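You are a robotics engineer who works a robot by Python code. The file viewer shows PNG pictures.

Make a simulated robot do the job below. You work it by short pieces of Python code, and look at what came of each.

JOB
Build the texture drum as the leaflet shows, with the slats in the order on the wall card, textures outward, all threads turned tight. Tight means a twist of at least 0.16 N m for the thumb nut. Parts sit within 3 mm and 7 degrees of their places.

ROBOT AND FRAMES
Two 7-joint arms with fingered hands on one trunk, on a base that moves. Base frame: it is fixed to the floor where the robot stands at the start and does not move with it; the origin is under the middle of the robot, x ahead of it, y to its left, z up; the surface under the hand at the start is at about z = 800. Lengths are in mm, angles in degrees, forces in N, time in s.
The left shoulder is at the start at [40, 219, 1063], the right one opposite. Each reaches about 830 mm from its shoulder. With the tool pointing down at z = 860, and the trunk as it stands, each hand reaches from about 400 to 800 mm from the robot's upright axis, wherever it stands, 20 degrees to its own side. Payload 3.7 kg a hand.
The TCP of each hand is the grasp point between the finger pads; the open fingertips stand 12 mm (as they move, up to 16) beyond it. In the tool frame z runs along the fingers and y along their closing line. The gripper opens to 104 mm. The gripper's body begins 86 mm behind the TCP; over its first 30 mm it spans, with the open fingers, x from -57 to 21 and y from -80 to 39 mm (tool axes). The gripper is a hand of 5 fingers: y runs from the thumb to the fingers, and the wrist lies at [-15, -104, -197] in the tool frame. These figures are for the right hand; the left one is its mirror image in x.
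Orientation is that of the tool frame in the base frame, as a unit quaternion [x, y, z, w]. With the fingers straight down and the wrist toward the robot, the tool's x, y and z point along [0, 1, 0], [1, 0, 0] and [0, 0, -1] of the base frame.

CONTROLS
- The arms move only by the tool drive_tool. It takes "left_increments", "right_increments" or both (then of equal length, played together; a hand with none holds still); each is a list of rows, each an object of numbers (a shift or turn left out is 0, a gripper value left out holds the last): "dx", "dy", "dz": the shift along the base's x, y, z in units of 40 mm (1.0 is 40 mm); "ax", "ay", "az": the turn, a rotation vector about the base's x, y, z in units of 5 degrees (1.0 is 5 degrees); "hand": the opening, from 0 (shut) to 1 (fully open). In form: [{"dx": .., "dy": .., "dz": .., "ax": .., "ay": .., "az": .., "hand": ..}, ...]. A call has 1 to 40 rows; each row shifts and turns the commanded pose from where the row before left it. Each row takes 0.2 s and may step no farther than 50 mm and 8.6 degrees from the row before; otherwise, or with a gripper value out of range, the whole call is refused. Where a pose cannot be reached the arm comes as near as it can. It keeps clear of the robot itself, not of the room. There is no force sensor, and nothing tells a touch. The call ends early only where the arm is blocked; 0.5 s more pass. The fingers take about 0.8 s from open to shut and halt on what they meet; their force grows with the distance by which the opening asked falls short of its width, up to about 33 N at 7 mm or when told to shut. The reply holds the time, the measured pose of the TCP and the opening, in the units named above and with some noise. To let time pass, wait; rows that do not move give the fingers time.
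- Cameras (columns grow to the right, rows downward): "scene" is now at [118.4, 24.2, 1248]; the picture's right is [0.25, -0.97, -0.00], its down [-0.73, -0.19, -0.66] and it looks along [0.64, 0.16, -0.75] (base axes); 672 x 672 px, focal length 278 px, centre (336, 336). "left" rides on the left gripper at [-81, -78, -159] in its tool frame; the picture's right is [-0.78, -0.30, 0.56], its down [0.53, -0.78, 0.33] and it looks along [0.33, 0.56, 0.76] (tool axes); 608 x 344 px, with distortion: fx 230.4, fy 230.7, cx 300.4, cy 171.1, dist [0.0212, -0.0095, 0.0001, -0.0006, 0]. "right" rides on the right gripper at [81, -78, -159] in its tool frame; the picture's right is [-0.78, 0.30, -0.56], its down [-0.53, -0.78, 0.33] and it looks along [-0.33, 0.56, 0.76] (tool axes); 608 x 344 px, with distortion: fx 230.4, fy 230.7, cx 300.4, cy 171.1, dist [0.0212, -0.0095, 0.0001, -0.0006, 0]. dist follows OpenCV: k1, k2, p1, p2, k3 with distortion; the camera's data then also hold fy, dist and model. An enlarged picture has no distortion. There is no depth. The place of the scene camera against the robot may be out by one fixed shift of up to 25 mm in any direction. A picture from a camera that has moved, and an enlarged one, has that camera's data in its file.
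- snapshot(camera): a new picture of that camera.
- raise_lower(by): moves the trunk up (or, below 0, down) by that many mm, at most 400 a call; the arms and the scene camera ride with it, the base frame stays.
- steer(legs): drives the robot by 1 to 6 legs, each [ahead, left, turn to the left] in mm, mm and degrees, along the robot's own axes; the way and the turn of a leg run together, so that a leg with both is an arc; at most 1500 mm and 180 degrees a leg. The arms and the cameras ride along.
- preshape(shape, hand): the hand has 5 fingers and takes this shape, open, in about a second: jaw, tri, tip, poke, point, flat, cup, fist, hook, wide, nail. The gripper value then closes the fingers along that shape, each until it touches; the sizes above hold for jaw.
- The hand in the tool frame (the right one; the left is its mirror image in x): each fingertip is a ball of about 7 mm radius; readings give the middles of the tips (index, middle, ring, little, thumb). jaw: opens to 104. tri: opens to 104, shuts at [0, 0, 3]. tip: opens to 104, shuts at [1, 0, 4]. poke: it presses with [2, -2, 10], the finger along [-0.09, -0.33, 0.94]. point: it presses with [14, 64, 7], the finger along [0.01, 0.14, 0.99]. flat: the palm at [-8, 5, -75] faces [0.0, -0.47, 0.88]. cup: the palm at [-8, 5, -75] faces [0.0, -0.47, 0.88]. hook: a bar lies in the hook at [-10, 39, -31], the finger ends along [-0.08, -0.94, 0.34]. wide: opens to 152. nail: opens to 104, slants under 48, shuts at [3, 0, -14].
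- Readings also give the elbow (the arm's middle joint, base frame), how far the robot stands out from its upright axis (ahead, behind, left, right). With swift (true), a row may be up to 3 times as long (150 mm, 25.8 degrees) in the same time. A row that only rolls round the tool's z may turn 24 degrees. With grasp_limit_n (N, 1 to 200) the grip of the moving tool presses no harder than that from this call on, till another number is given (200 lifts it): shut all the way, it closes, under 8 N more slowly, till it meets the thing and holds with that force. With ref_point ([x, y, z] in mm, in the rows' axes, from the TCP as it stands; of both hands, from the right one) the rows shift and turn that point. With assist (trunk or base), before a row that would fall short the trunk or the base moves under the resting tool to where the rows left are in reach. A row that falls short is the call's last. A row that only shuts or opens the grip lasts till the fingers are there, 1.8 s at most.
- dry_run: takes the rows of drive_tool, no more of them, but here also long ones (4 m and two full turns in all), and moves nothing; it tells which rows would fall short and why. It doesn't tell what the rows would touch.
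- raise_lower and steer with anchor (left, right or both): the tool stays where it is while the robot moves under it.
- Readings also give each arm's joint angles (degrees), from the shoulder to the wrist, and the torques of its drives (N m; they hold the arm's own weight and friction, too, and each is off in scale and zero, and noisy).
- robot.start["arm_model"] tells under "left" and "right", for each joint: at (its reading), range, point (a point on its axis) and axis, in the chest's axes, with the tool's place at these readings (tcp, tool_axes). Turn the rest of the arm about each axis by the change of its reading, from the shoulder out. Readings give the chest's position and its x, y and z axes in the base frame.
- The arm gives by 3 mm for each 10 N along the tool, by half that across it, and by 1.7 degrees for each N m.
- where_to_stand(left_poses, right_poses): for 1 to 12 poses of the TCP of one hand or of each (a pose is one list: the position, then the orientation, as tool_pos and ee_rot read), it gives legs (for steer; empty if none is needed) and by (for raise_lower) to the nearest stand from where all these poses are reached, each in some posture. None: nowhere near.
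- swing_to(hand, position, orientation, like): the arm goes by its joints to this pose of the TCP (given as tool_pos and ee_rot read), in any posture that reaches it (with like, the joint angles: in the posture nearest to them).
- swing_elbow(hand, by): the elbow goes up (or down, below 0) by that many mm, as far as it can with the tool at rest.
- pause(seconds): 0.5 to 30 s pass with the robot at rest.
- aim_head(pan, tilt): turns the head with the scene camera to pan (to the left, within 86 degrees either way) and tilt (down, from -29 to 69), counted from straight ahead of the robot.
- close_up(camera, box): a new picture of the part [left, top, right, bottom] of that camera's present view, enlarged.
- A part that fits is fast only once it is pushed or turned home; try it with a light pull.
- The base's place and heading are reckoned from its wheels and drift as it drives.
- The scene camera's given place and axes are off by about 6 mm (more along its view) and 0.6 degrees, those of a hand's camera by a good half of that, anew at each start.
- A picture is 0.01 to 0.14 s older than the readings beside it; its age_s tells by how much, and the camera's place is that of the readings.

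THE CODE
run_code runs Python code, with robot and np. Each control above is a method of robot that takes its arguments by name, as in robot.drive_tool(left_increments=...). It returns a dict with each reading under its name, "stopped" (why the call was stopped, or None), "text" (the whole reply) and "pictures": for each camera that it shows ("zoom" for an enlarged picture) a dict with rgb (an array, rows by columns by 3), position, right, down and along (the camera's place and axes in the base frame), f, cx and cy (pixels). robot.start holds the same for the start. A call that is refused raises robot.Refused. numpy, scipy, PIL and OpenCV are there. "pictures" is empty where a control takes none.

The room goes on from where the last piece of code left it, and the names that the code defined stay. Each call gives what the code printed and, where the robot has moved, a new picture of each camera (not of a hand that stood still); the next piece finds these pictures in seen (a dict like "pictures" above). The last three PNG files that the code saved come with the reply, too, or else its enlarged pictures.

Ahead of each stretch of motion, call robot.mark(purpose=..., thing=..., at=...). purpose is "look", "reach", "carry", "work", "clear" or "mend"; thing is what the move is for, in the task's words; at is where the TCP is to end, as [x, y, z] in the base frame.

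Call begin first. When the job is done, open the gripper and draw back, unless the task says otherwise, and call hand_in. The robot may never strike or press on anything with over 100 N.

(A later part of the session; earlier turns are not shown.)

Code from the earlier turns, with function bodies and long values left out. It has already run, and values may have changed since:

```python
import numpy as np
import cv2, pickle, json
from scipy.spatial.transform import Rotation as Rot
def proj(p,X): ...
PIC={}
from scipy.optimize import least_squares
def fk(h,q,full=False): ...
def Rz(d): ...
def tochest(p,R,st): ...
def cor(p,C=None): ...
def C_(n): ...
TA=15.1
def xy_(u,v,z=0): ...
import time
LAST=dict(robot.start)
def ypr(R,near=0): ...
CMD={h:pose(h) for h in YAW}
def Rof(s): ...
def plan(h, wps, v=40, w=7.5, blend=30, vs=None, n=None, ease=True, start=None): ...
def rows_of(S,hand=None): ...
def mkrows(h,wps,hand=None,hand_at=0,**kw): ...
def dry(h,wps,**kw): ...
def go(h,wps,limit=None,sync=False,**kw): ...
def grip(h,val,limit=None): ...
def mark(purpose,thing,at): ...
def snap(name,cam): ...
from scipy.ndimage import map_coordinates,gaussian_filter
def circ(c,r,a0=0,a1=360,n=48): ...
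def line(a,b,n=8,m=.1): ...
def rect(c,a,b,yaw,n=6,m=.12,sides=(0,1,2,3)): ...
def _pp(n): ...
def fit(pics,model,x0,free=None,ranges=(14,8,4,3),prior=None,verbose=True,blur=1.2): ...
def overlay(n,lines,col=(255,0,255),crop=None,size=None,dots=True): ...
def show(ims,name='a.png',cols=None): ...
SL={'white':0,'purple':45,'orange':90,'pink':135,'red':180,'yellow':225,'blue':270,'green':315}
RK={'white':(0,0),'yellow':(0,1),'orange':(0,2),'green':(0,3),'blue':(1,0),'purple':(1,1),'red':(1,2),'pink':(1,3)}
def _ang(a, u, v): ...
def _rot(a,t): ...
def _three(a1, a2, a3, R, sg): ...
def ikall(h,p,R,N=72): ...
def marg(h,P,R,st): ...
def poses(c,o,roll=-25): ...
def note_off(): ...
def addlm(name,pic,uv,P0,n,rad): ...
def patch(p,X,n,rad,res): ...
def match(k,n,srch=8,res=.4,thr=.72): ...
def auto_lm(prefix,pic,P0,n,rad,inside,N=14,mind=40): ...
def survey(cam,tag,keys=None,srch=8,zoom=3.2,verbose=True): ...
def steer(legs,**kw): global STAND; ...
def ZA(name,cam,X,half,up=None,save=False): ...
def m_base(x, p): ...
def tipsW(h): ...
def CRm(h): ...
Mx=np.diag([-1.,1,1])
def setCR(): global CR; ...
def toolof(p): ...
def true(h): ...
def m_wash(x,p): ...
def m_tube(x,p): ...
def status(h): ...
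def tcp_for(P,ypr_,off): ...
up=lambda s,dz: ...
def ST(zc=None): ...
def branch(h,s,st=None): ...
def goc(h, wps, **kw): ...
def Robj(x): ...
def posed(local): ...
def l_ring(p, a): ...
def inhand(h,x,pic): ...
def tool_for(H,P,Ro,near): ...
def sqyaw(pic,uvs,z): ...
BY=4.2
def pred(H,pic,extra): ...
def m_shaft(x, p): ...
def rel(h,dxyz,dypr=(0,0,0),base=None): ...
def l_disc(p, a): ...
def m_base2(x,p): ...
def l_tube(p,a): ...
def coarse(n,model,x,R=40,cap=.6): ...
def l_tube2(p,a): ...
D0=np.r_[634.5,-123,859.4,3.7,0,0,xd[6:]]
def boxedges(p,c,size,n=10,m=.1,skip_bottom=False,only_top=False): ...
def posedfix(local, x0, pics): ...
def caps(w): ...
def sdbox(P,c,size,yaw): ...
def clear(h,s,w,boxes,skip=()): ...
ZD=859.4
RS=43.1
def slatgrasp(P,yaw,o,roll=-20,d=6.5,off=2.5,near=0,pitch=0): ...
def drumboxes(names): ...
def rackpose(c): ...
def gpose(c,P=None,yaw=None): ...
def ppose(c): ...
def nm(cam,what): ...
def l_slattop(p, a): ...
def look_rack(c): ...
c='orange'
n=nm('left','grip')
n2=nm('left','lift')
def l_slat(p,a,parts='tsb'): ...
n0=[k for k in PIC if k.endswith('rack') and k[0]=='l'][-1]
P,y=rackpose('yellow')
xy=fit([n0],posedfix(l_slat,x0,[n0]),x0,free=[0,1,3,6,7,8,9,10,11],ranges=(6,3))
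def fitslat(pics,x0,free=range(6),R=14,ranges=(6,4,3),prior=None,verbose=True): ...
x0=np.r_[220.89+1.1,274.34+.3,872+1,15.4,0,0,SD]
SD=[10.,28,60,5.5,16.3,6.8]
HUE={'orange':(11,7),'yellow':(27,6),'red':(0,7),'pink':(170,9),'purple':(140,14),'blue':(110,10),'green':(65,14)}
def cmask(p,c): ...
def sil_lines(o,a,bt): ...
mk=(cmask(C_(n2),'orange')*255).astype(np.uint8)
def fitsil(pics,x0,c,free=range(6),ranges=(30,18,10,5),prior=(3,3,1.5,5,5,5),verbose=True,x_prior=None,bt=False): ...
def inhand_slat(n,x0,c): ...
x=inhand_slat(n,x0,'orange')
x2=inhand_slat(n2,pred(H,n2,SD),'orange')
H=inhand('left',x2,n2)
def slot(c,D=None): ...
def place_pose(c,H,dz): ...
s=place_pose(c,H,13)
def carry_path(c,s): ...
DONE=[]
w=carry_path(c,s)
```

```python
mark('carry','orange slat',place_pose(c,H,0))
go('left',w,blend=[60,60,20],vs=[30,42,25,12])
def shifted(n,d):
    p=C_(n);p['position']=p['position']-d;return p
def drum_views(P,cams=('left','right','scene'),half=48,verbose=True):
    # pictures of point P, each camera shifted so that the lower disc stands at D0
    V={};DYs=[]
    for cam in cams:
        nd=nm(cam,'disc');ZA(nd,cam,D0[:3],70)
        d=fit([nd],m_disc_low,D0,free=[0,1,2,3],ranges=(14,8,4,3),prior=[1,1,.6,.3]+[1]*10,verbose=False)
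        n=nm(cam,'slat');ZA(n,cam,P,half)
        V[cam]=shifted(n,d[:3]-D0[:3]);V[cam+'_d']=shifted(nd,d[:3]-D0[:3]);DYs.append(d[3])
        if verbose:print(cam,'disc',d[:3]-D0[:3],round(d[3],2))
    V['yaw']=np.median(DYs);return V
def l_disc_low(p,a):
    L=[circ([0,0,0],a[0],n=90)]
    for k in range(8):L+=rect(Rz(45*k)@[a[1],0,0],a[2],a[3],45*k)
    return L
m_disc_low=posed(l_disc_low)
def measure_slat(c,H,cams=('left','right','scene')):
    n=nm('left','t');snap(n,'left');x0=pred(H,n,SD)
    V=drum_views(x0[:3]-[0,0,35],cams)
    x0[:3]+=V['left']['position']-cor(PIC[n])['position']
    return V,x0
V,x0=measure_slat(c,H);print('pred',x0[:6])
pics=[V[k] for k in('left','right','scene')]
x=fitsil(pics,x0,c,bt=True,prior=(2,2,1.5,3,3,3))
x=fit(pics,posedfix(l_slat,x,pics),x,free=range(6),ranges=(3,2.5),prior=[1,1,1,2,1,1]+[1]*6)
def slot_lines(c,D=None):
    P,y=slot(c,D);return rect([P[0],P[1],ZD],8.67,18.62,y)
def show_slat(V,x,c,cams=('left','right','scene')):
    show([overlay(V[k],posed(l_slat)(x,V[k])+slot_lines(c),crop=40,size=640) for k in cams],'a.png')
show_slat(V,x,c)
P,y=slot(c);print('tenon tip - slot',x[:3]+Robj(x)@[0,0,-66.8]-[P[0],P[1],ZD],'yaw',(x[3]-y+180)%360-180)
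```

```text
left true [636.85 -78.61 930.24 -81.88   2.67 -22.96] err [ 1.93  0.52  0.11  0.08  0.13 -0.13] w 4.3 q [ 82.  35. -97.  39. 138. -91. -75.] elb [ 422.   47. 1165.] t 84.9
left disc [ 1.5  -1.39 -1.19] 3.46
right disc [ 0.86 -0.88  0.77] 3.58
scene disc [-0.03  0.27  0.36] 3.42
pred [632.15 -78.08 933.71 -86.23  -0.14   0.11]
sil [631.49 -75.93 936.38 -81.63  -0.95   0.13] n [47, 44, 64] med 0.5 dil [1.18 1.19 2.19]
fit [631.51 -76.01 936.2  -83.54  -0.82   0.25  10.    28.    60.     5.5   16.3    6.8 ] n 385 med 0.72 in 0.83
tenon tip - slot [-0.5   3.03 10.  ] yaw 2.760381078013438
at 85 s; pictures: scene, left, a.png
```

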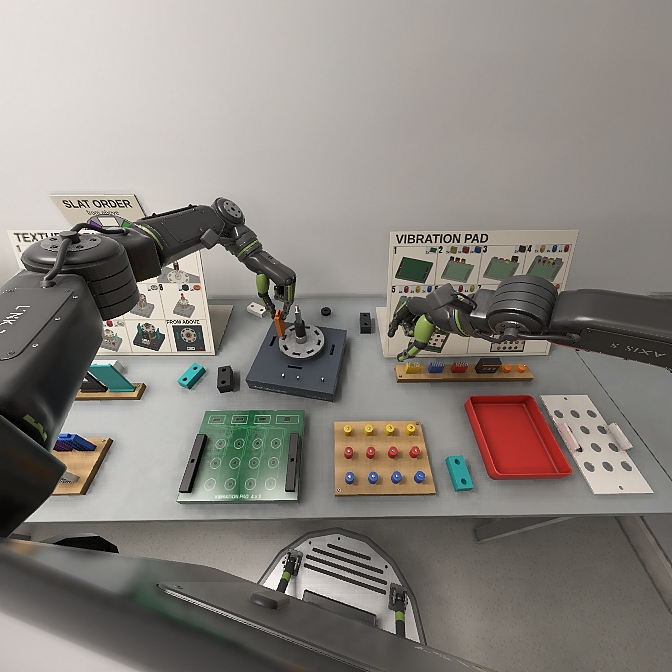

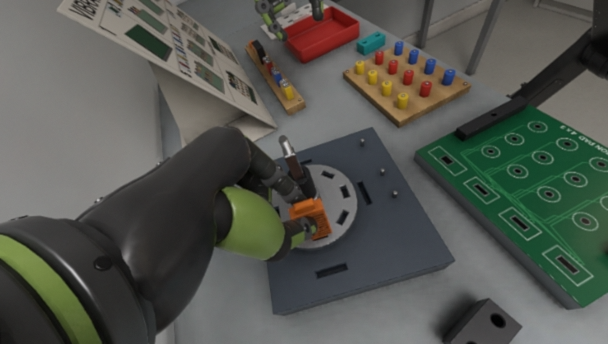

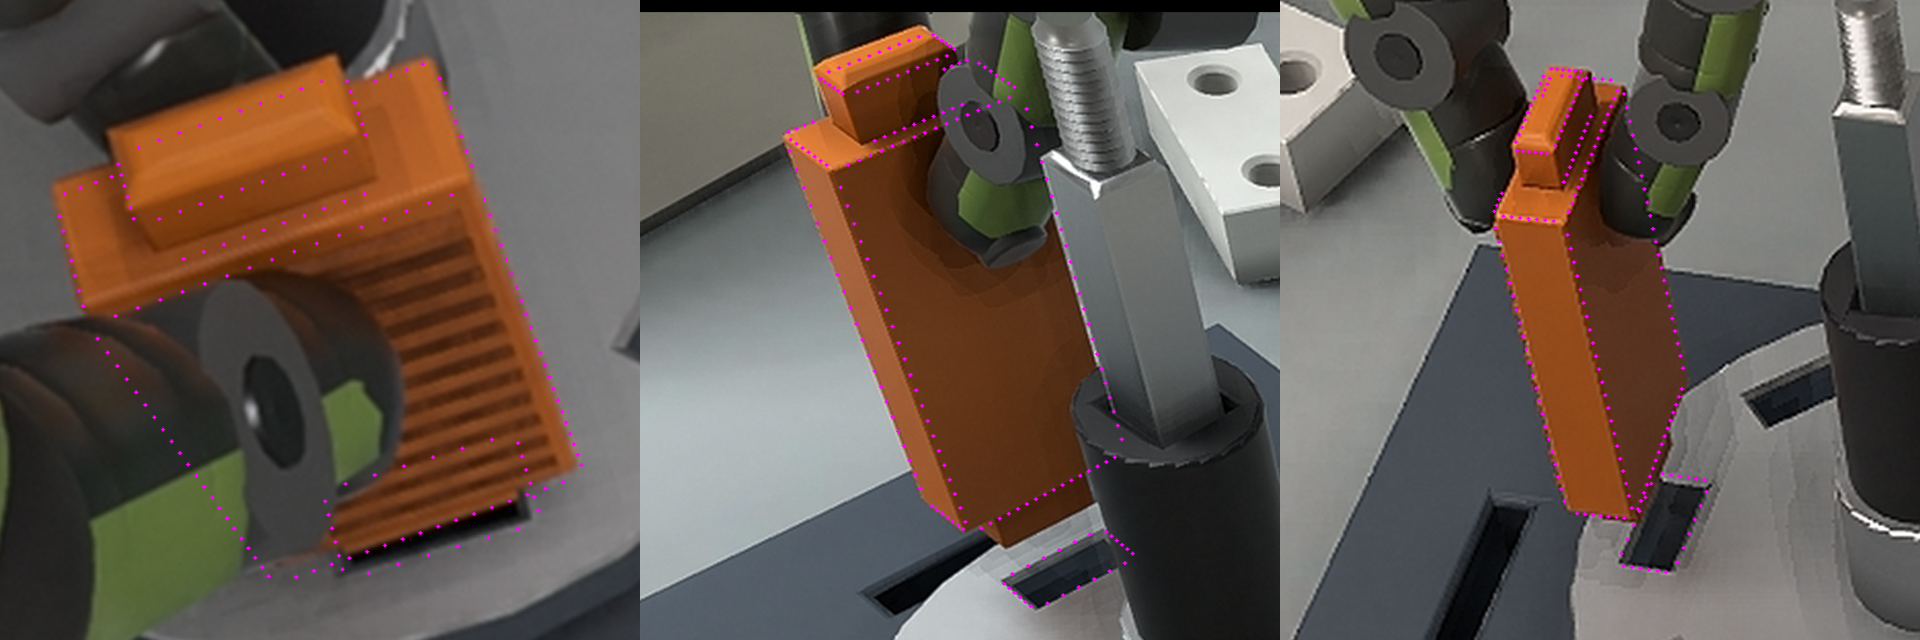

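```python
def retarget(h,x,P,Ro):
    # commanded tool pose that takes the held thing from its measured pose x to (P,Ro)
    dR=Ro@Robj(x).T;return np.r_[np.array(P,float)+dR@(CMD[h][:3]-x[:3]),ypr(dR@Rof(CMD[h]),CMD[h][3])]
x[3]-=1
s=retarget('left',x,P+[0,0,8],Rz(y));print(s-CMD['left'])
go('left',[up(s,3),s],v=5,blend=3)
H=(Rof(true('left')).T@(P+[0,0,8]-true('left')[:3]),Rof(true('left')).T@Rz(y))
def remeasure(c,xg,cams=('left','right','scene'),prior=(2,2,1.5,3,3,3)):
    V=drum_views(np.array(xg[:3])-[0,0,35],cams);pics=[V[k] for k in cams]
    x=fitsil(pics,xg,c,bt=True,prior=prior)
    x=fit(pics,posedfix(l_slat,x,pics),x,free=range(6),ranges=(4,2.5),prior=[1,1,1,2,1,1]+[1]*6)
    show_slat(V,x,c,cams);P,y=slot(c)
    print('tenon tip - slot',x[:3]+Robj(x)@[0,0,-66.8]-[P[0],P[1],ZD],'top',x[:3]-P,'yaw',round((x[3]-y+180)%360-180,1),'tilt',x[4:6]);return V,x
V,x=remeasure(c,np.r_[P+[0,0,8],y,0,0,SD])
```

```text
[ 0.14 -4.   -8.82 -1.77 -0.77  0.36]
left true [637.11 -82.78 922.87 -83.7    1.61 -22.51] err [ 2.05  0.34  1.57  0.03 -0.16 -0.04] w 4.3 q [ 82.  33. -97.  38. 137. -91. -76.] elb [ 426.   39. 1162.] t 85.6
left disc [ 1.47 -1.68 -1.63] 2.95
right disc [ 0.87 -0.72  0.73] 3.58
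scene disc [-0.15  0.17  0.49] 3.44
sil [631.97 -80.42 927.96 276.75   0.34  -0.03] n [47, 34, 64] med 0.5 dil [1.78 2.71 2.34]
fit [631.93 -80.48 927.85 274.01   0.36   0.16  10.    28.    60.     5.5   16.3    6.8 ] n 390 med 0.71 in 0.84
tenon tip - slot [ 0.02 -0.07  1.65] top [ 0.21 -0.49  8.45] yaw 0.3 tilt [0.36 0.16]
at 86 s; pictures: scene, left, a.png
```

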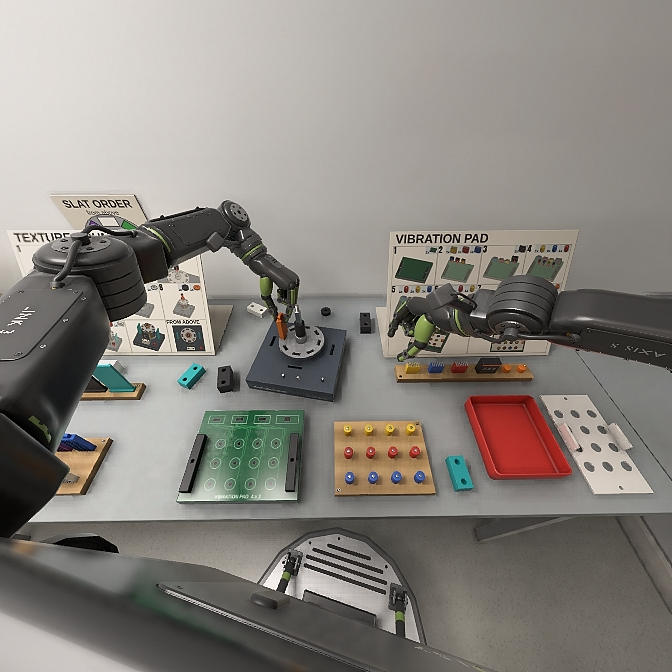

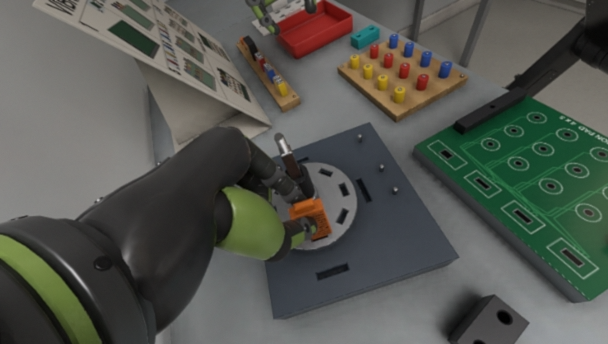

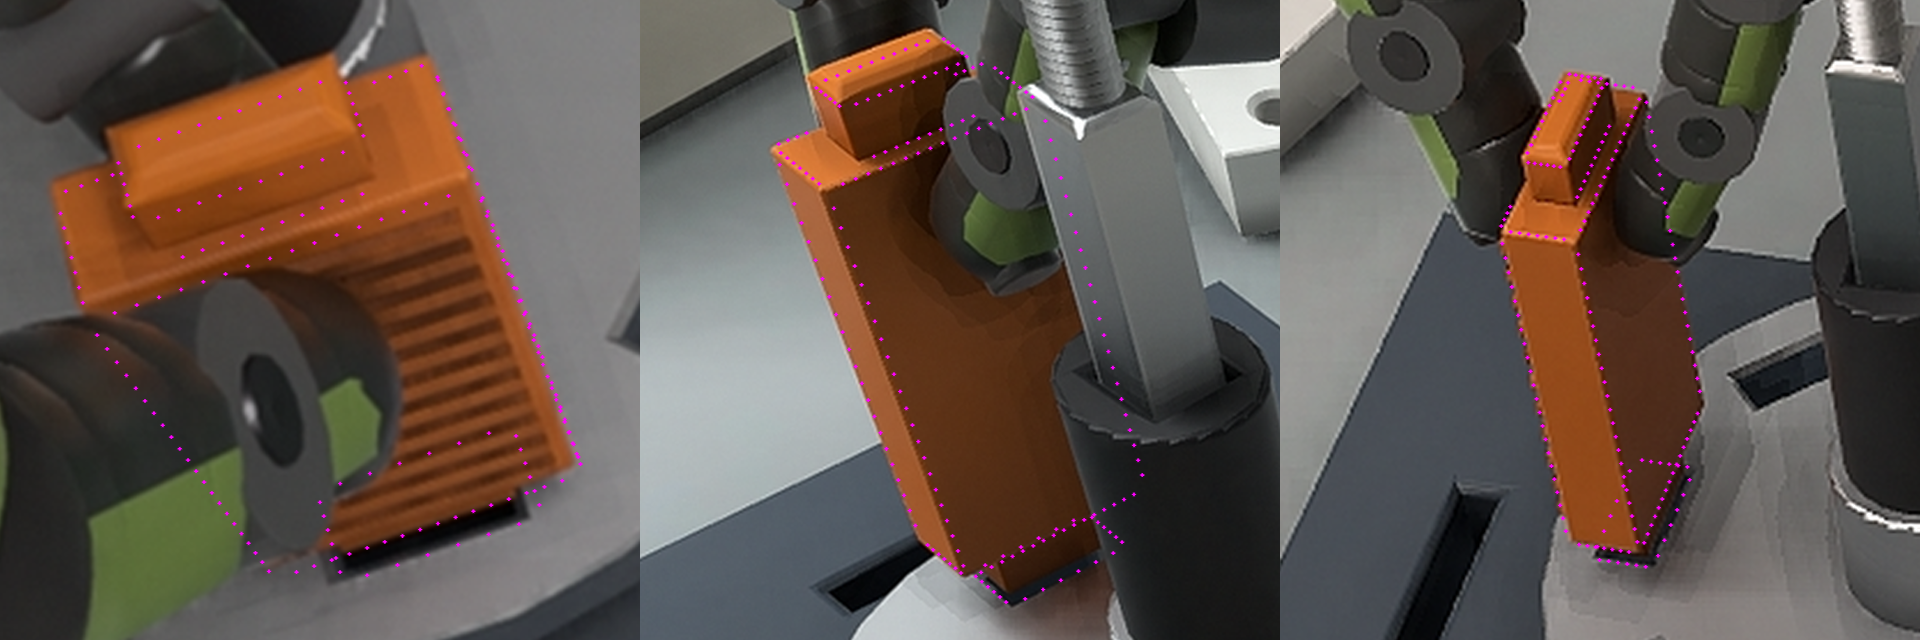

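```python
mark('work','orange slat',rel('left',[0,0,-9]))
tq0=LAST['left_joint torques']
go('left',[rel('left',[0,0,-11.8])],v=3)
print(LAST['left_fingertips'],np.array(LAST['left_joint torques'])-tq0)
V,x=remeasure(c,np.r_[P+[0,0,1],y,0,0,SD])
```

```text
left true [636.88 -81.75 913.46 -83.49   1.73 -22.47] err [ 1.82  1.38  3.95  0.24 -0.04  0.  ] w 4.3 q [ 80.  33. -97.  37. 137. -90. -77.] elb [ 426.   37. 1158.] t 86.8
[[-1.1, 7.8, 4.5], [9.0, -2.0, -59.0], [25.8, -3.4, -65.8], [36.9, -5.0, -70.5], [0.8, -11.2, 3.3]] [-1.53 -0.9  -0.99 -0.42 -0.28  0.06 -0.22]
left disc [ 1.47 -0.6  -0.47] 3.89
right disc [ 0.96 -0.47  0.35] 4.48
scene disc [0.1  0.11 0.03] 4.38
sil [631.59 -79.65 919.01 275.47   0.55  -0.26] n [42, 36, 63] med 0.43 dil [0.93 2.99 1.39]
fit [631.56 -79.6  918.49 273.37   0.2   -0.09  10.    28.    60.     5.5   16.3    6.8 ] n 384 med 0.6 in 0.86
tenon tip - slot [-0.06  0.63 -7.71] top [-0.16  0.39 -0.91] yaw -0.3 tilt [ 0.2  -0.09]
at 87 s; pictures: scene, left, a.png
```

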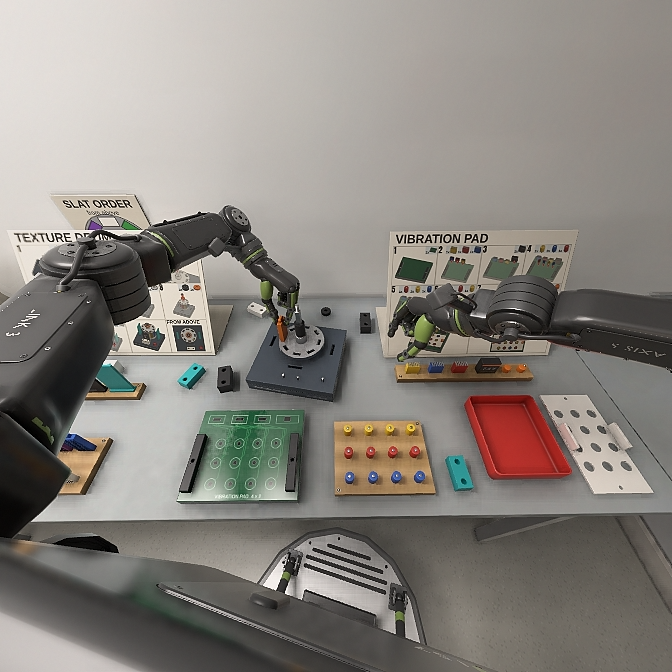

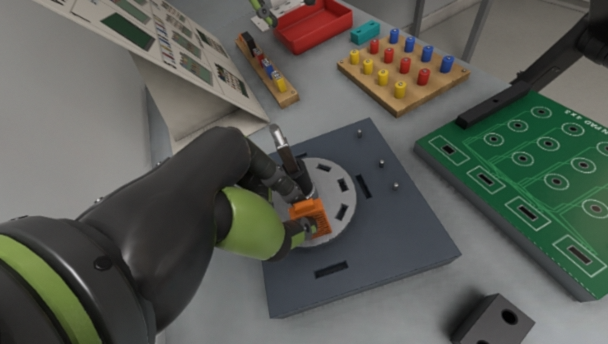

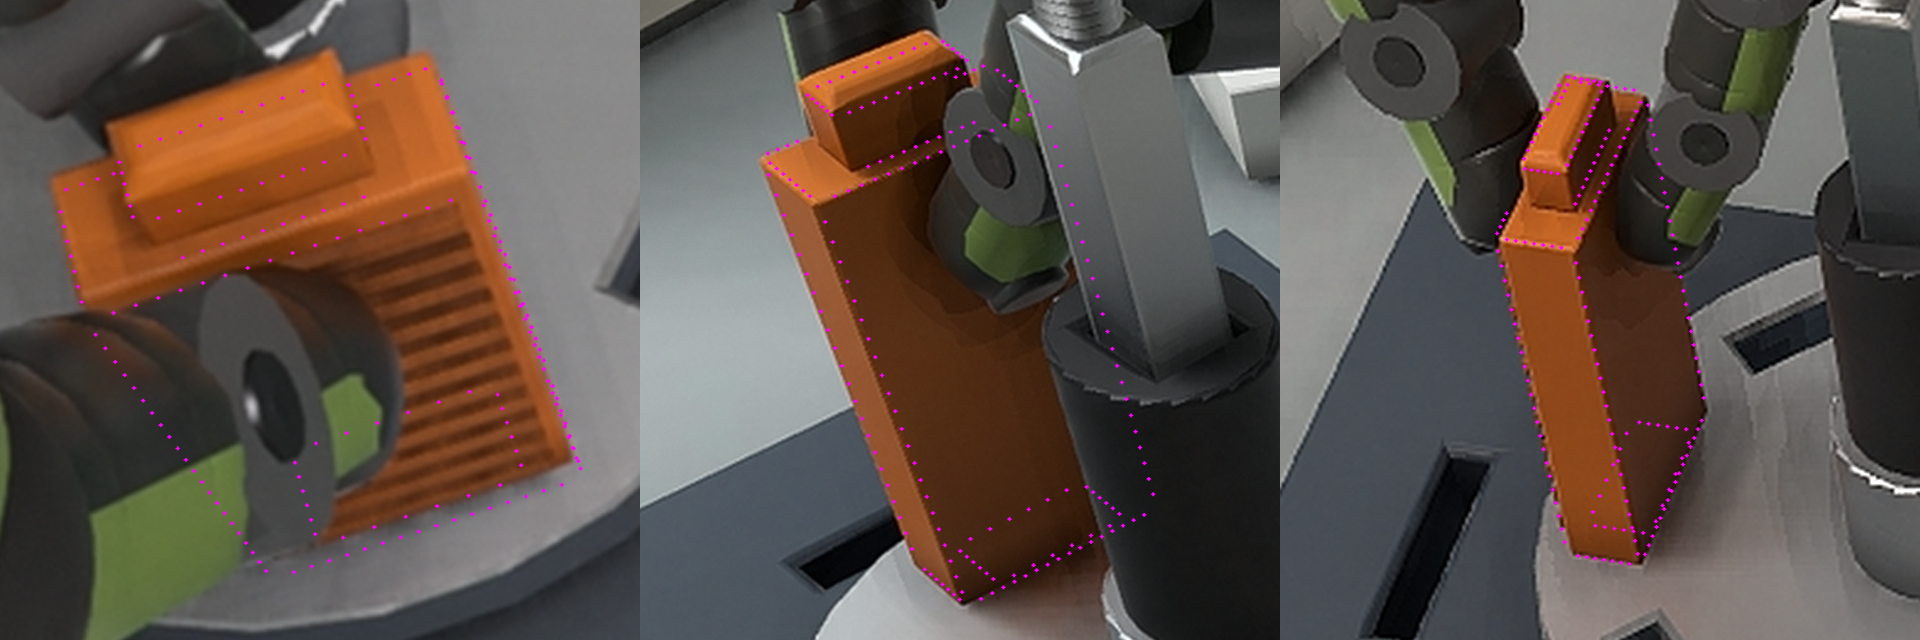

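```python
def force(h,tq0):
    q=LAST[h+'_joint angles'];pos,Rt,Pj,A=fk(h,q,True);J=np.cross(A,pos-Pj)/1000
    return -np.linalg.lstsq(J,np.array(LAST[h+'_joint torques'])-tq0,rcond=None)[0]
print('F',force('left',tq0))
go('left',[rel('left',[0,0,-3.5])],v=3);print('F',force('left',tq0),LAST['left_fingertips'])
V,x=remeasure(c,np.r_[P+[0,0,-1],y,0,0,SD],cams=('right','scene'))
go('left',[rel('left',[0,0,8.5])],v=3);print('F',force('left',tq0),LAST['left_fingertips'])
V,x=remeasure(c,np.r_[P+[0,0,1],y,0,0,SD],cams=('right','scene'))
d=fit([PIC_ for PIC_ in[V['right_d'],V['scene_d']]],m_disc_low,D0,free=range(6),ranges=(6,3))
```

```text
F [-0.65  0.87  3.82]
left true [636.34 -83.35 911.15 -83.6    1.72 -22.43] err [ 1.28 -0.22  5.15  0.13 -0.05  0.04] w 4.3 q [ 80.  32. -96.  36. 136. -91. -78.] elb [ 428.   34. 1156.] t 87.5
F [-1.14  0.93  9.3 ] [[-1.1, 7.8, 4.5], [9.0, -2.0, -59.0], [25.8, -3.4, -65.8], [36.9, -5.0, -70.5], [-0.2, -11.5, 3.2]]
right disc [ 1.24 -0.32 -0.13] 4.43
scene disc [ 0.51 -0.01 -0.05] 4.81
sil [631.32 -80.72 918.45 274.98   1.02   0.16] n [40, 67] med 0.54 dil [0.59 0.86]
fit [631.   -81.12 918.66 273.46   0.99   0.16  10.    28.    60.     5.5   16.3    6.8 ] n 294 med 0.54 in 0.91
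tenon tip - slot [-0.91  0.02 -7.53] top [-0.72 -1.13 -0.74] yaw -0.2 tilt [0.99 0.16]
left true [635.93 -82.28 915.27 -83.61   1.7  -22.65] err [ 0.88  0.85  0.77  0.12 -0.07 -0.18] w 4.2 q [ 80.  33. -96.  38. 136. -90. -77.] elb [ 426.   37. 1159.] t 88.5
F [-0.01 -0.66 -1.5 ] [[-1.1, 7.8, 4.5], [9.0, -2.0, -59.0], [25.8, -3.4, -65.8], [36.9, -5.0, -70.5], [-0.2, -11.5, 3.2]]
right disc [ 0.92 -1.43  0.83] 5.18
scene disc [-0.31 -0.47  0.54] 5.1
sil [630.62 -79.82 920.32 275.42   0.4   -0.1 ] n [39, 66] med 0.46 dil [0.92 0.72]
fit [630.31 -80.19 920.29 274.45   0.49  -0.11  10.    28.    60.     5.5   16.3    6.8 ] n 291 med 0.66 in 0.95
tenon tip - slot [-1.28  0.38 -5.91] top [-1.41 -0.2   0.89] yaw 0.7 tilt [ 0.49 -0.11]
fit [ 634.48 -123.    859.4     5.03   -0.07   -0.09   54.5    43.09    8.67   18.62   13.62   21.55   12.25    9.3 ] n 482 med 0.35 in 0.89
at 89 s; pictures: scene, a.png
```

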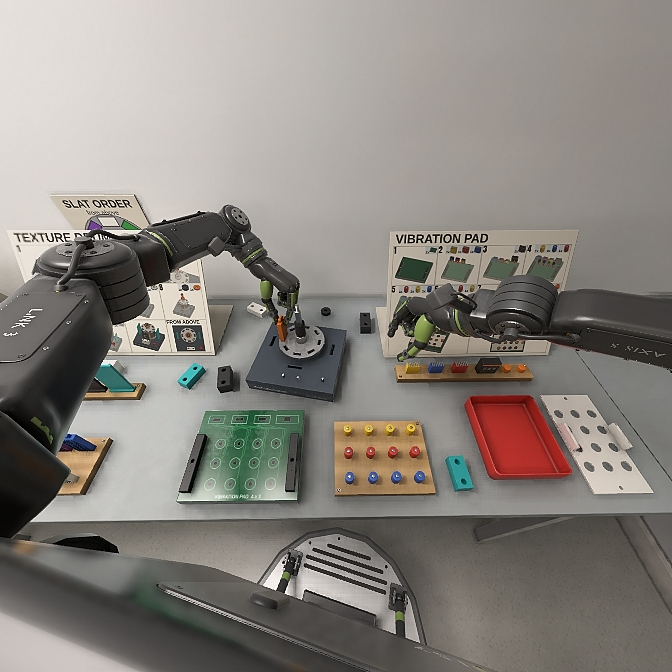

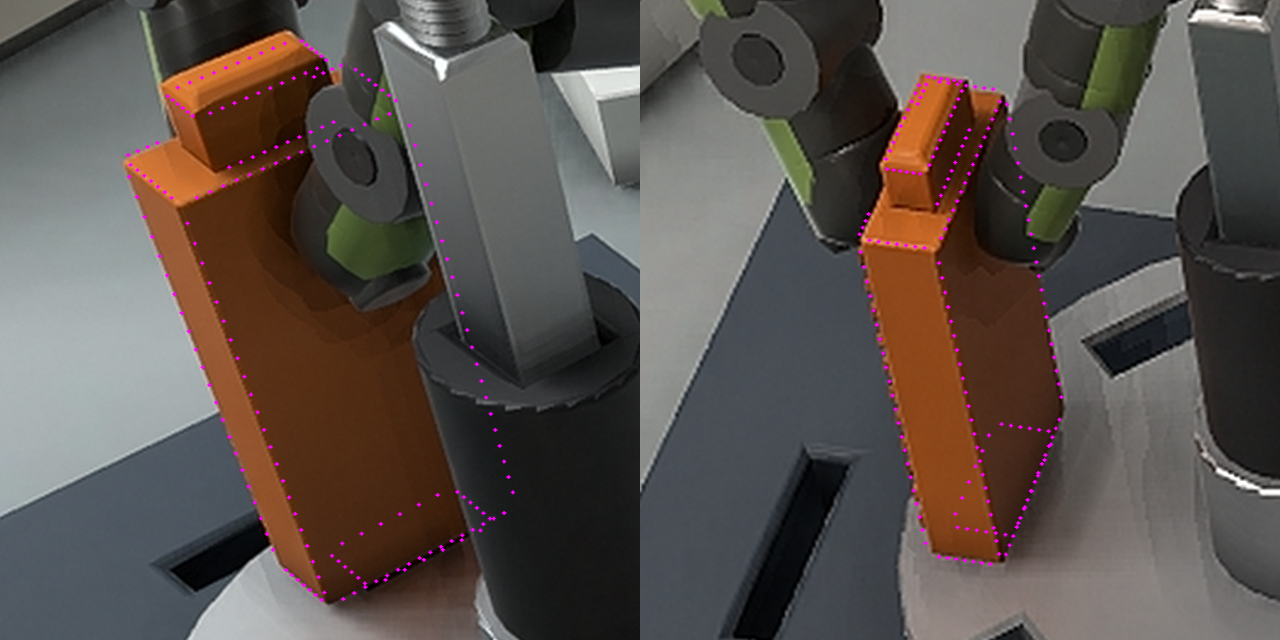

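```python
D0[3]=4.9
def leave_path(g):
    cur=CMD['left'];l=Rz(cur[3])@[0,1,0]
    a=cur+np.r_[l*9+[0,0,32],0,0,0];b=cur+np.r_[l*16+[0,0,75],0,0,0];b[4:]=g[4:]
    return [a,b,up(g,105),up(g,22)]
c='purple';g=gpose(c);p=ppose(c)
dry('left',leave_path(g)+[g,up(g,105),up(p,100),p],blend=10)
for yy in range(-165,50,25):print(yy,branch('left',np.r_[g[:2],975,yy,0,-22]))
```

```text
40 rows: left hand would fall short: row 10, 11, 12, 35, 36, 37, 38, 39, 40 (row 10: joint 3, 6 at its end (1 is at the shoulder); short by 18.0 mm and 3.0 degrees; another posture of the arm reaches the last pose; with assist the robot looks for a place from which the rows are in reach)
left fingertips at the last pose, as now bent (base frame): [[669.0, -81.0, 915.0], [637.0, -68.0, 969.0], [623.0, -58.0, 970.0], [612.0, -51.0, 969.0], [656.0, -96.0, 916.0]]
-165 d 401 m 29 [109   6 116 106  26  51 -51] | m 25 [  98    2  107  106 -138  -58  117]
-140 d 453 m 35 [101  12 109  92  36  76 -39] | m 31 [  90   10  100   92 -133  -84  132]
-115 d 494 m 28 [112  28 119  80  25  86 -10] | m 22 [ -20  117  -31   80  141  -93 -140]
-90 d 518 m 25 [-30 122 -41  72 -12  90  42] | m 18 [  -4  109  -39   72  145  -97 -122]
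-65 d 523 m 27 [-20 118 -52  70   0  88  55] | m 19 [ 125   48  120   70 -144  -96 -150]
-40 d 509 m 34 [ 35 113 -78  75 -18  80  88] | m 25 [ 82 112 -97  75 137 -90 -76]
-15 d 478 m 28 [137  51 105  85  61  87  53] | m 28 [ 137   51  105   85 -119  -87 -127]
10 d 432 m 32 [136  48  99  98  79  83  58] | m 32 [ 136   48   99   98 -101  -83 -122]
35 d 376 m 32 [137  43  97 112  96  77  64] | m 32 [ 137   43   97  112  -84  -77 -116]
at 89 s; pictures: scene
```

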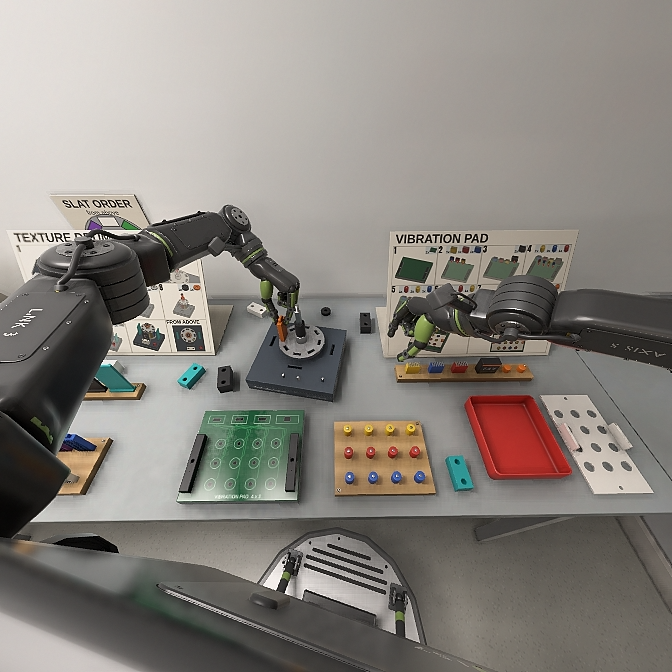

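```python
def nat(h,s,st=None):
    Q,M,E,d=ikall(h,*tochest(s[:3],Rof(s),st or ST()))
    if len(M)==0:return -1,None
    k=(Q[:,5]<0)&(Q[:,4]>-20)&(Q[:,2]<30)&(Q[:,1]>0)
    if not k.any():return -1,None
    i=np.argmax(np.where(k,M,-9));return M[i],Q[i]
a=np.array([640,-60]);b=g[:2]
for z in(935,975):
    print('z',z,'   yaw:',' '.join(f'{y:4d}' for y in range(-170,71,15)))
    for f in np.linspace(0,1,7):
        P_=a+(b-a)*f;print(np.round(P_),' '.join(f'{nat("left",np.r_[P_,z,y,0,-22])[0]:4.0f}' for y in range(-170,71,15)))
for yy in range(-165,50,25):print(yy,np.round(nat('left',np.r_[g[:2],960,yy,0,-22])[1]))
```

```text
z 935    yaw: -170 -155 -140 -125 -110  -95  -80  -65  -50  -35  -20   -5   10   25   40   55   70
[640. -60.]   -1   -1   -1   -1   -1   10   25   34   45   54   55   46   38   33   30   30   26
[581. -10.]   10    9    9   11   15   21   28   36   43   53   47   38   30   24   20   19   21
[522.  41.]   13   12   13   15   18   23   28   34   42   49   43   34   26   20   14   11   11
[464.  91.]   13   12   13   15   18   22   27   31   39   42   35   34   26   19   12    8    6
[405. 142.]   15   14   13   13   14   19   22   29   28   31   34   33   30   22   15    9    5
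[346. 192.]   25   26   25   25   23   23   23   25   30   33   31   26   22   19   18   14    9
[287. 243.]   20   23   26   28   24   21   20   21   24   30   27   23   17   14   11   11   13
z 975    yaw: -170 -155 -140 -125 -110  -95  -80  -65  -50  -35  -20   -5   10   25   40   55   70
[640. -60.]   -1   -1   -1   -1   -1   11   23   33   43   52   53   44   36   31   28   28   25
[581. -10.]    9    6    6    9   13   19   26   34   41   51   45   36   29   22   18   17   19
[522.  41.]   10    9   10   12   15   20   26   31   39   47   41   33   24   17   12    9    9
[464.  91.]    9    9    9   12   14   19   24   29   35   38   40   32   24   17   10    5    3
[405. 142.]   21   20   19   20   20   20   23   27   31   35   36   31   26   20   13    7    2
[346. 192.]   23   24   23   24   21   19   20   23   27   33   30   24   19   15   13   12    6
[287. 243.]   17   21   24   25   21   18   18   19   22   26   27   20   15   11    8    7    7
-165 [  -2.  111.  -32.  105.  100.  -95. -152.]
-140 [ -20.  117.  -27.   91.  124.  -89. -147.]
-115 [ -23.  116.  -29.   79.  141.  -91. -140.]
-90 [  -7.  107.  -38.   71.  145.  -95. -122.]
-65 [  42.  103.  -74.   69.  144.  -95. -101.]
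-40 [  84.  111. -101.   74.  137.  -88.  -77.]
-15 [  87.  122. -102.   84.  137.  -73.  -59.]
10 [  74.  131. -101.   97.  145.  -48.  -46.]
35 [  61.  137. -102.  111.  149.  -21.  -30.]
at 89 s; pictures: none, as the robot has not moved
```

```python
def dryq(h,wps,start=None,**kw):
    S,rows=mkrows(h,wps,**kw)
    if len(rows)>40:
        S=S[np.unique(np.linspace(0,len(S)-1,41).round().astype(int))];rows=rows_of(S)
    t=robot.dry_run(**{h+'_increments':rows})['text'].split('\n')[0]
    return 'every row' in t,t[:190],S
def mix(a,b,f,yaw,z):
    s=np.array(a,float)*(1-f)+np.array(b,float)*f;s[3]=yaw;s[2]=z;return s
def leave_path(g,f=.65,fy=.15,z=945):
    cur=CMD['left'];l=Rz(cur[3])@[0,1,0]
    a=cur+np.r_[l*9+[0,0,32],0,0,0];a[4:]=g[4:]
    return [a,mix(a,g,f,cur[3]+fy*(g[3]-cur[3]),z),up(g,55),up(g,22)]
for f,fy,z in[(.65,.15,945),(.75,.0,945),(.55,.3,940),(.8,.3,935),(.5,.5,930)]:
    t0=time.time();ok,t,S=dryq('left',leave_path(g,f,fy,z)+[g,up(g,90)],blend=[15,80,25,1,1]);print(f,fy,z,t,round(time.time()-t0,1))
```

```text
0.65 0.15 945 every row is in reach 0.1
0.75 0.0 945 every row is in reach 0.1
0.55 0.3 940 every row is in reach 0.1
0.8 0.3 935 every row is in reach 0.1
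0.5 0.5 930 every row is in reach 0.2
at 89 s; pictures: scene
```

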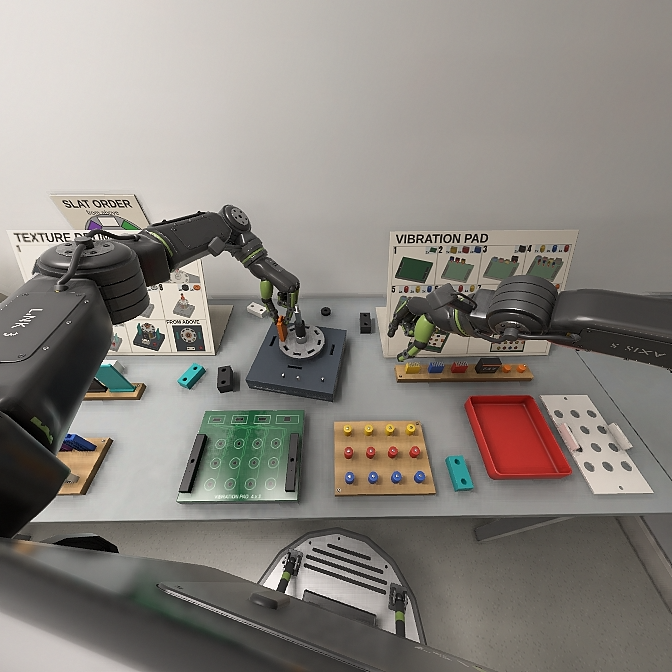

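```python
def sdbox(P,c,size,R):
    if np.ndim(R)==0:R=Rz(R)
    q=np.abs((P-np.array(c))@R)-np.array(size)/2
    return np.linalg.norm(np.maximum(q,0),axis=1)+np.minimum(q.max(1),0)
def caps(w):
    a=w/2+7;b=w/2+8.4
    it=[0,a,4];iD=[1,a+8.5,-11];iP=[2,a*.62+22.5,-35];iM=[6,31,-77]
    tt=[0,-b,3];tI=[0,-(b*.9+12),-16];tM=[0,-(b*.3+34),-50];tB=[4,-42,-85]
    return [(it,iD,7.3),(iD,iP,8.2),(iP,iM,9),(tt,tI,8.8),(tI,tM,10),(tM,tB,15),([0,-b-3,11],[0,-b-9,7],2),
      ([-12,31,-29],[-11,3,-29],8.5),([-11,3,-29],[-9,-4,-47],8),([-12,31,-29],[-12,28,-75],9),
      ([-30,25,-36],[-28,-2,-38],8.5),([-30,25,-36],[-30,24,-78],9),([-46,15,-45],[-42,-5,-45],8),([-46,15,-45],[-47,14,-84],9),
      ([8,22,-86],[8,-30,-105],14),([-44,14,-92],[-44,-35,-115],14),([-17,-45,-125],[-15,-104,-197],42),([-15,-104,-197],[-15,-104,-198],60),([81,-78,-159],[20,-90,-180],22)]
Rlf=Rz(TA)@Rot.from_euler('y',30.5,degrees=True).as_matrix()
INRACK=set(RK)-{'orange'};DONE=[]
PLATES={'tealR':113.5,'window':185,'tealL':256.5}
def world(skip=()):
    B=drumboxes(DONE);B['spacer']=([*D0[:2],889],[20.5,20.5,59],BY)
    B['base']=(np.r_[D0[:2],819]+Rz(BY)@[-25,0,0],[190,200,39],BY);B['disc']=([*D0[:2],854.5],[100,100,10],BY)
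    for c in INRACK:
        P,y=rackpose(c);B['r_'+c]=(P-[0,0,30],[10,28,60],y);B['r_'+c+'T']=(P+[0,0,3.5],[6,16,7],y)
    for k,v in PLATES.items():B[k]=(xy_(470,v,860),[8,56,102],TA)
    B['leaflet']=(xy_(655,150,932),[8,415,305],Rlf);B['leaflet2']=(xy_(650,-715,932),[8,450,305],Rlf);B['leaflet3']=(xy_(680,770,932),[8,415,305],Rlf)
    B['wall']=(xy_(850,0,1200),[100,3000,1200],TA);B['table']=(xy_(510,0,780),[580,3000,39],TA)
    return {k:v for k,v in B.items() if not any(k.startswith(s) for s in skip)}
def pathclear(h,S,w,held=None,skip=(),top=4,extra=()):
    B=world(skip);out={}
    C=caps(w)+list(extra);L=np.vstack([line(a,b,7,0) for a,b,r in C]);rr=np.repeat([r for a,b,r in C],7);ii=np.repeat(np.arange(len(C)),7)
    if h=='left':L=L@Mx
    if held is not None:L=np.vstack([L,held]);rr=np.r_[rr,np.zeros(len(held))];ii=np.r_[ii,np.full(len(held),99)]
    T=np.linspace(0,len(S)-1,3*len(S));S2=np.stack([np.interp(T,np.arange(len(S)),S[:,k]) for k in range(6)],1)
    P=np.array([s[:3]+L@Rof(s).T for s in S2])
    for k,b in B.items():
        d=sdbox(P.reshape(-1,3),*b).reshape(len(S2),-1)-rr;i,j=np.unravel_index(d.argmin(),d.shape);out[k]=(round(float(d.min()),1),k,int(ii[j]),round(float(T[i]),1))
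    return sorted(out.values())[:top]
def slatpts(H):
    G=[[x,y,z] for x in(-6,5) for y in(-14,0,14) for z in np.linspace(-60,0,7)]+[[x,y,-67] for x in(-3,3) for y in(-8,8)]
    return H[0]+np.array(G)@H[1].T
def Hnom(c):
    g=gpose(c);P,y=rackpose(c);R=Rof(g);return R.T@(P-g[:3]),R.T@Rz(y)
def carry_path(c,s,start,f=.35,fy=.55,zc=965,zd=None):
    a=np.array(start,float).copy();a[2]=zc-8
    b=s.copy();b[2]=zd or s[2]+30
    out=np.r_[Rz(slot(c)[1]+180)@[1,0,0],0,0,0]
    return [a,mix(a,s,f,a[3]+fy*(s[3]-a[3]),zc),b+out*45+[0,0,8,0,0,0],b-[0,0,12,0,0,0],s]
DONE=['orange']
w=leave_path(g,.6,.25,945);S,_=plan('left',w,blend=[15,80,25]);print(len(S),pathclear('left',S,16,skip=('orange',)))
s=place_pose(c,Hnom(c),13)
for f,fy in[(.3,.55),(.4,.6),(.45,.5),(.25,.6),(.5,.7)]:
    w2=carry_path(c,s,g,f,fy)
    ok,t,_=dryq('left',w+[g]+w2,blend=[15,80,25,1,1,50,80,40,8]);S2,_=plan('left',w2,start=g,blend=[50,80,40,8])
    print(f,fy,t,len(S2),pathclear('left',S2,8,slatpts(Hnom(c)),skip=('r_'+c,)))
```

```text
19 [(1.5, 'spacer', 1, 0.0), (2.4, 'shaft', 1, 0.0), (6.2, 'thread', 2, 0.3), (6.9, 'r_purpleT', 3, 18.0)]
0.3 0.55 every row is in reach 34 [(3.3, 'orange', 99, 33.0), (3.8, 'thread', 5, 33.0), (5.5, 'table', 99, 0.0), (5.6, 'r_blueT', 10, 0.0)]
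0.4 0.6 every row is in reach 34 [(3.3, 'orange', 99, 33.0), (3.8, 'thread', 5, 33.0), (5.5, 'table', 99, 0.0), (5.6, 'r_blueT', 10, 0.0)]
0.45 0.5 left hand would fall short: row 36, 37, 38, 39, 40 (row 36: joint 2, 5 at its end (1 is at the shoulder); short by 14.0 mm and 5.0 degrees; another posture of the arm reaches the last pose;  34 [(3.3, 'orange', 99, 33.0), (3.8, 'thread', 5, 33.0), (5.5, 'table', 99, 0.0), (5.6, 'r_blueT', 10, 0.0)]
0.25 0.6 every row is in reach 34 [(3.3, 'orange', 99, 33.0), (3.8, 'thread', 5, 33.0), (5.5, 'table', 99, 0.0), (5.6, 'r_blueT', 10, 0.0)]
0.5 0.7 every row is in reach 34 [(3.3, 'orange', 99, 33.0), (3.8, 'thread', 5, 33.0), (5.5, 'table', 99, 0.0), (5.6, 'r_blueT', 10, 0.0)]
at 89 s; pictures: scene
```

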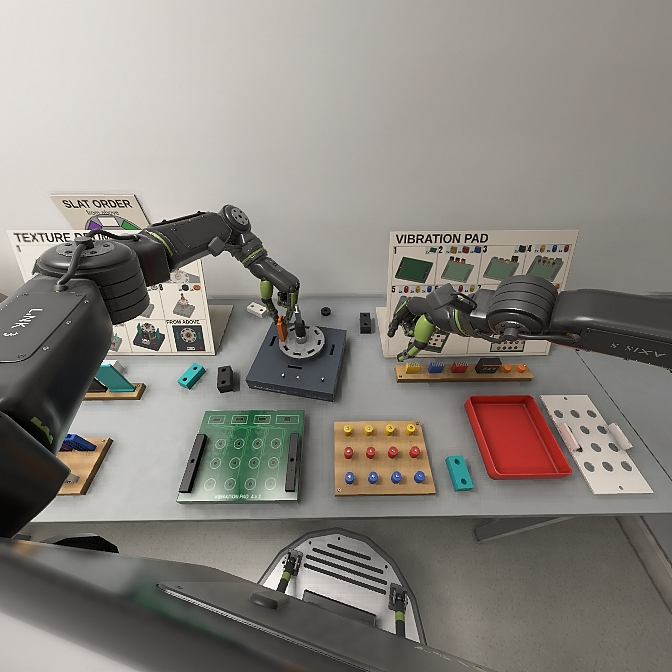

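```python
mark('work','orange slat',rel('left',[0,0,-3.5]))
go('left',[rel('left',[.8,0,-3.5])],v=4)
mark('clear','orange slat',up(CMD['left'],32))
grip('left',0.16)
def reach_slat(c,f=.6,fy=.25,z=945):
    g=gpose(c);w=leave_path(g,f,fy,z)
    ok,t,S=dryq('left',w,blend=[15,80,25])
    if not ok:print(t);return None,None
    mark('reach',c+' slat',g)
    go('left',w,blend=[15,80,25],vs=[16,42,42,18],hand=0.25,hand_at=1.3,w=8)
    n,x=look_rack(c)
    show([overlay(n,posed(l_slat)(x,C_(n)),crop=120,size=700)],'a.png')
    return n,x
def look_rack(c):
    P,y=rackpose(c);n=nm('left','rack');ZA(n,'left',P-[0,0,15],45);x0=np.r_[P,y,0,0,SD]
    x=fitsil([n],x0,c,free=[0,1,3],prior=(2,2,1,1,1,1));x=fit([n],posedfix(l_slat,x,[n]),x,free=[0,1,3],ranges=(4,2.5));print('vs map',x[:3]-P)
    return n,x
n,x=reach_slat(c)
def check_drum(names,cams=('right','scene'),img='b.png'):
    V=drum_views(D0[:3]+[0,0,35],cams,half=75);pics=[V[k] for k in cams];D0[3]=V['yaw'];L={k:[] for k in cams}
    for c in names:
        P,y=slot(c);x0=np.r_[P-[0,0,.7],y,0,0,SD]
        x=fit(pics,posedfix(lambda p,a:l_slat(p,a,'t'),x0,pics),x0,free=[0,1,2,3],ranges=(8,4,2.5),prior=[2,2,1,2,1,1]+[1]*6,verbose=False)
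        print(c,'top off',x[:3]-P,'yaw',round(x[3]-y,1))
        for k in cams:L[k]+=posed(lambda p,a:l_slat(p,a,'t'))(x,V[k])
    show([overlay(V[k],L[k]+[circ(D0[:3],54.5,n=24)],crop=10,size=760) for k in cams],img);return V
V=check_drum(DONE)
```

```text
left true [636.94 -83.8  913.84 -83.53   1.8  -22.53] err [ 1.08 -0.68  2.84  0.2   0.03 -0.07] w 4.3 q [ 80.  32. -96.  37. 136. -91. -77.] elb [ 425.   36. 1154.] t 89.1
left true [636.9  -82.46 911.33 -83.59   1.65 -22.5 ] err [ 1.04  0.66  0.33  0.14 -0.12 -0.03] w 17.8 q [ 80.  32. -96.  37. 136. -91. -77.] elb [ 427.   37. 1156.] t 90.4
[[-0.8, 16.0, 4.0], [7.4, -2.8, -49.6], [25.2, -6.7, -58.4], [36.2, -6.9, -64.3], [-0.4, -15.7, 3.2]]
left true [ 289.05  243.5   890.08 -164.5    -0.11  -21.7 ] err [ 1.62  0.86 -0.67  0.1  -0.11  0.3 ] w 26.2 q [  79.   94. -105.  100.   83. -106. -150.] elb [ 147.  197. 1200.] t 95.4
sil [286.06 243.69 872.    14.88   0.     0.  ] n [55] med 0.6 dil [0.21]
fit [286.33 243.79 872.    15.87   0.     0.    10.    28.    60.     5.5   16.3    6.8 ] n 144 med 0.46 in 0.88
vs map [-0.45 -3.14  0.  ]
right disc [ 0.94 -1.35  0.69] 4.88
scene disc [ 0.19 -0.4   0.05] 4.75
orange top off [-0.    0.09 -0.01] yaw 0.2
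at 95 s; pictures: scene, left, a.png, b.png
```

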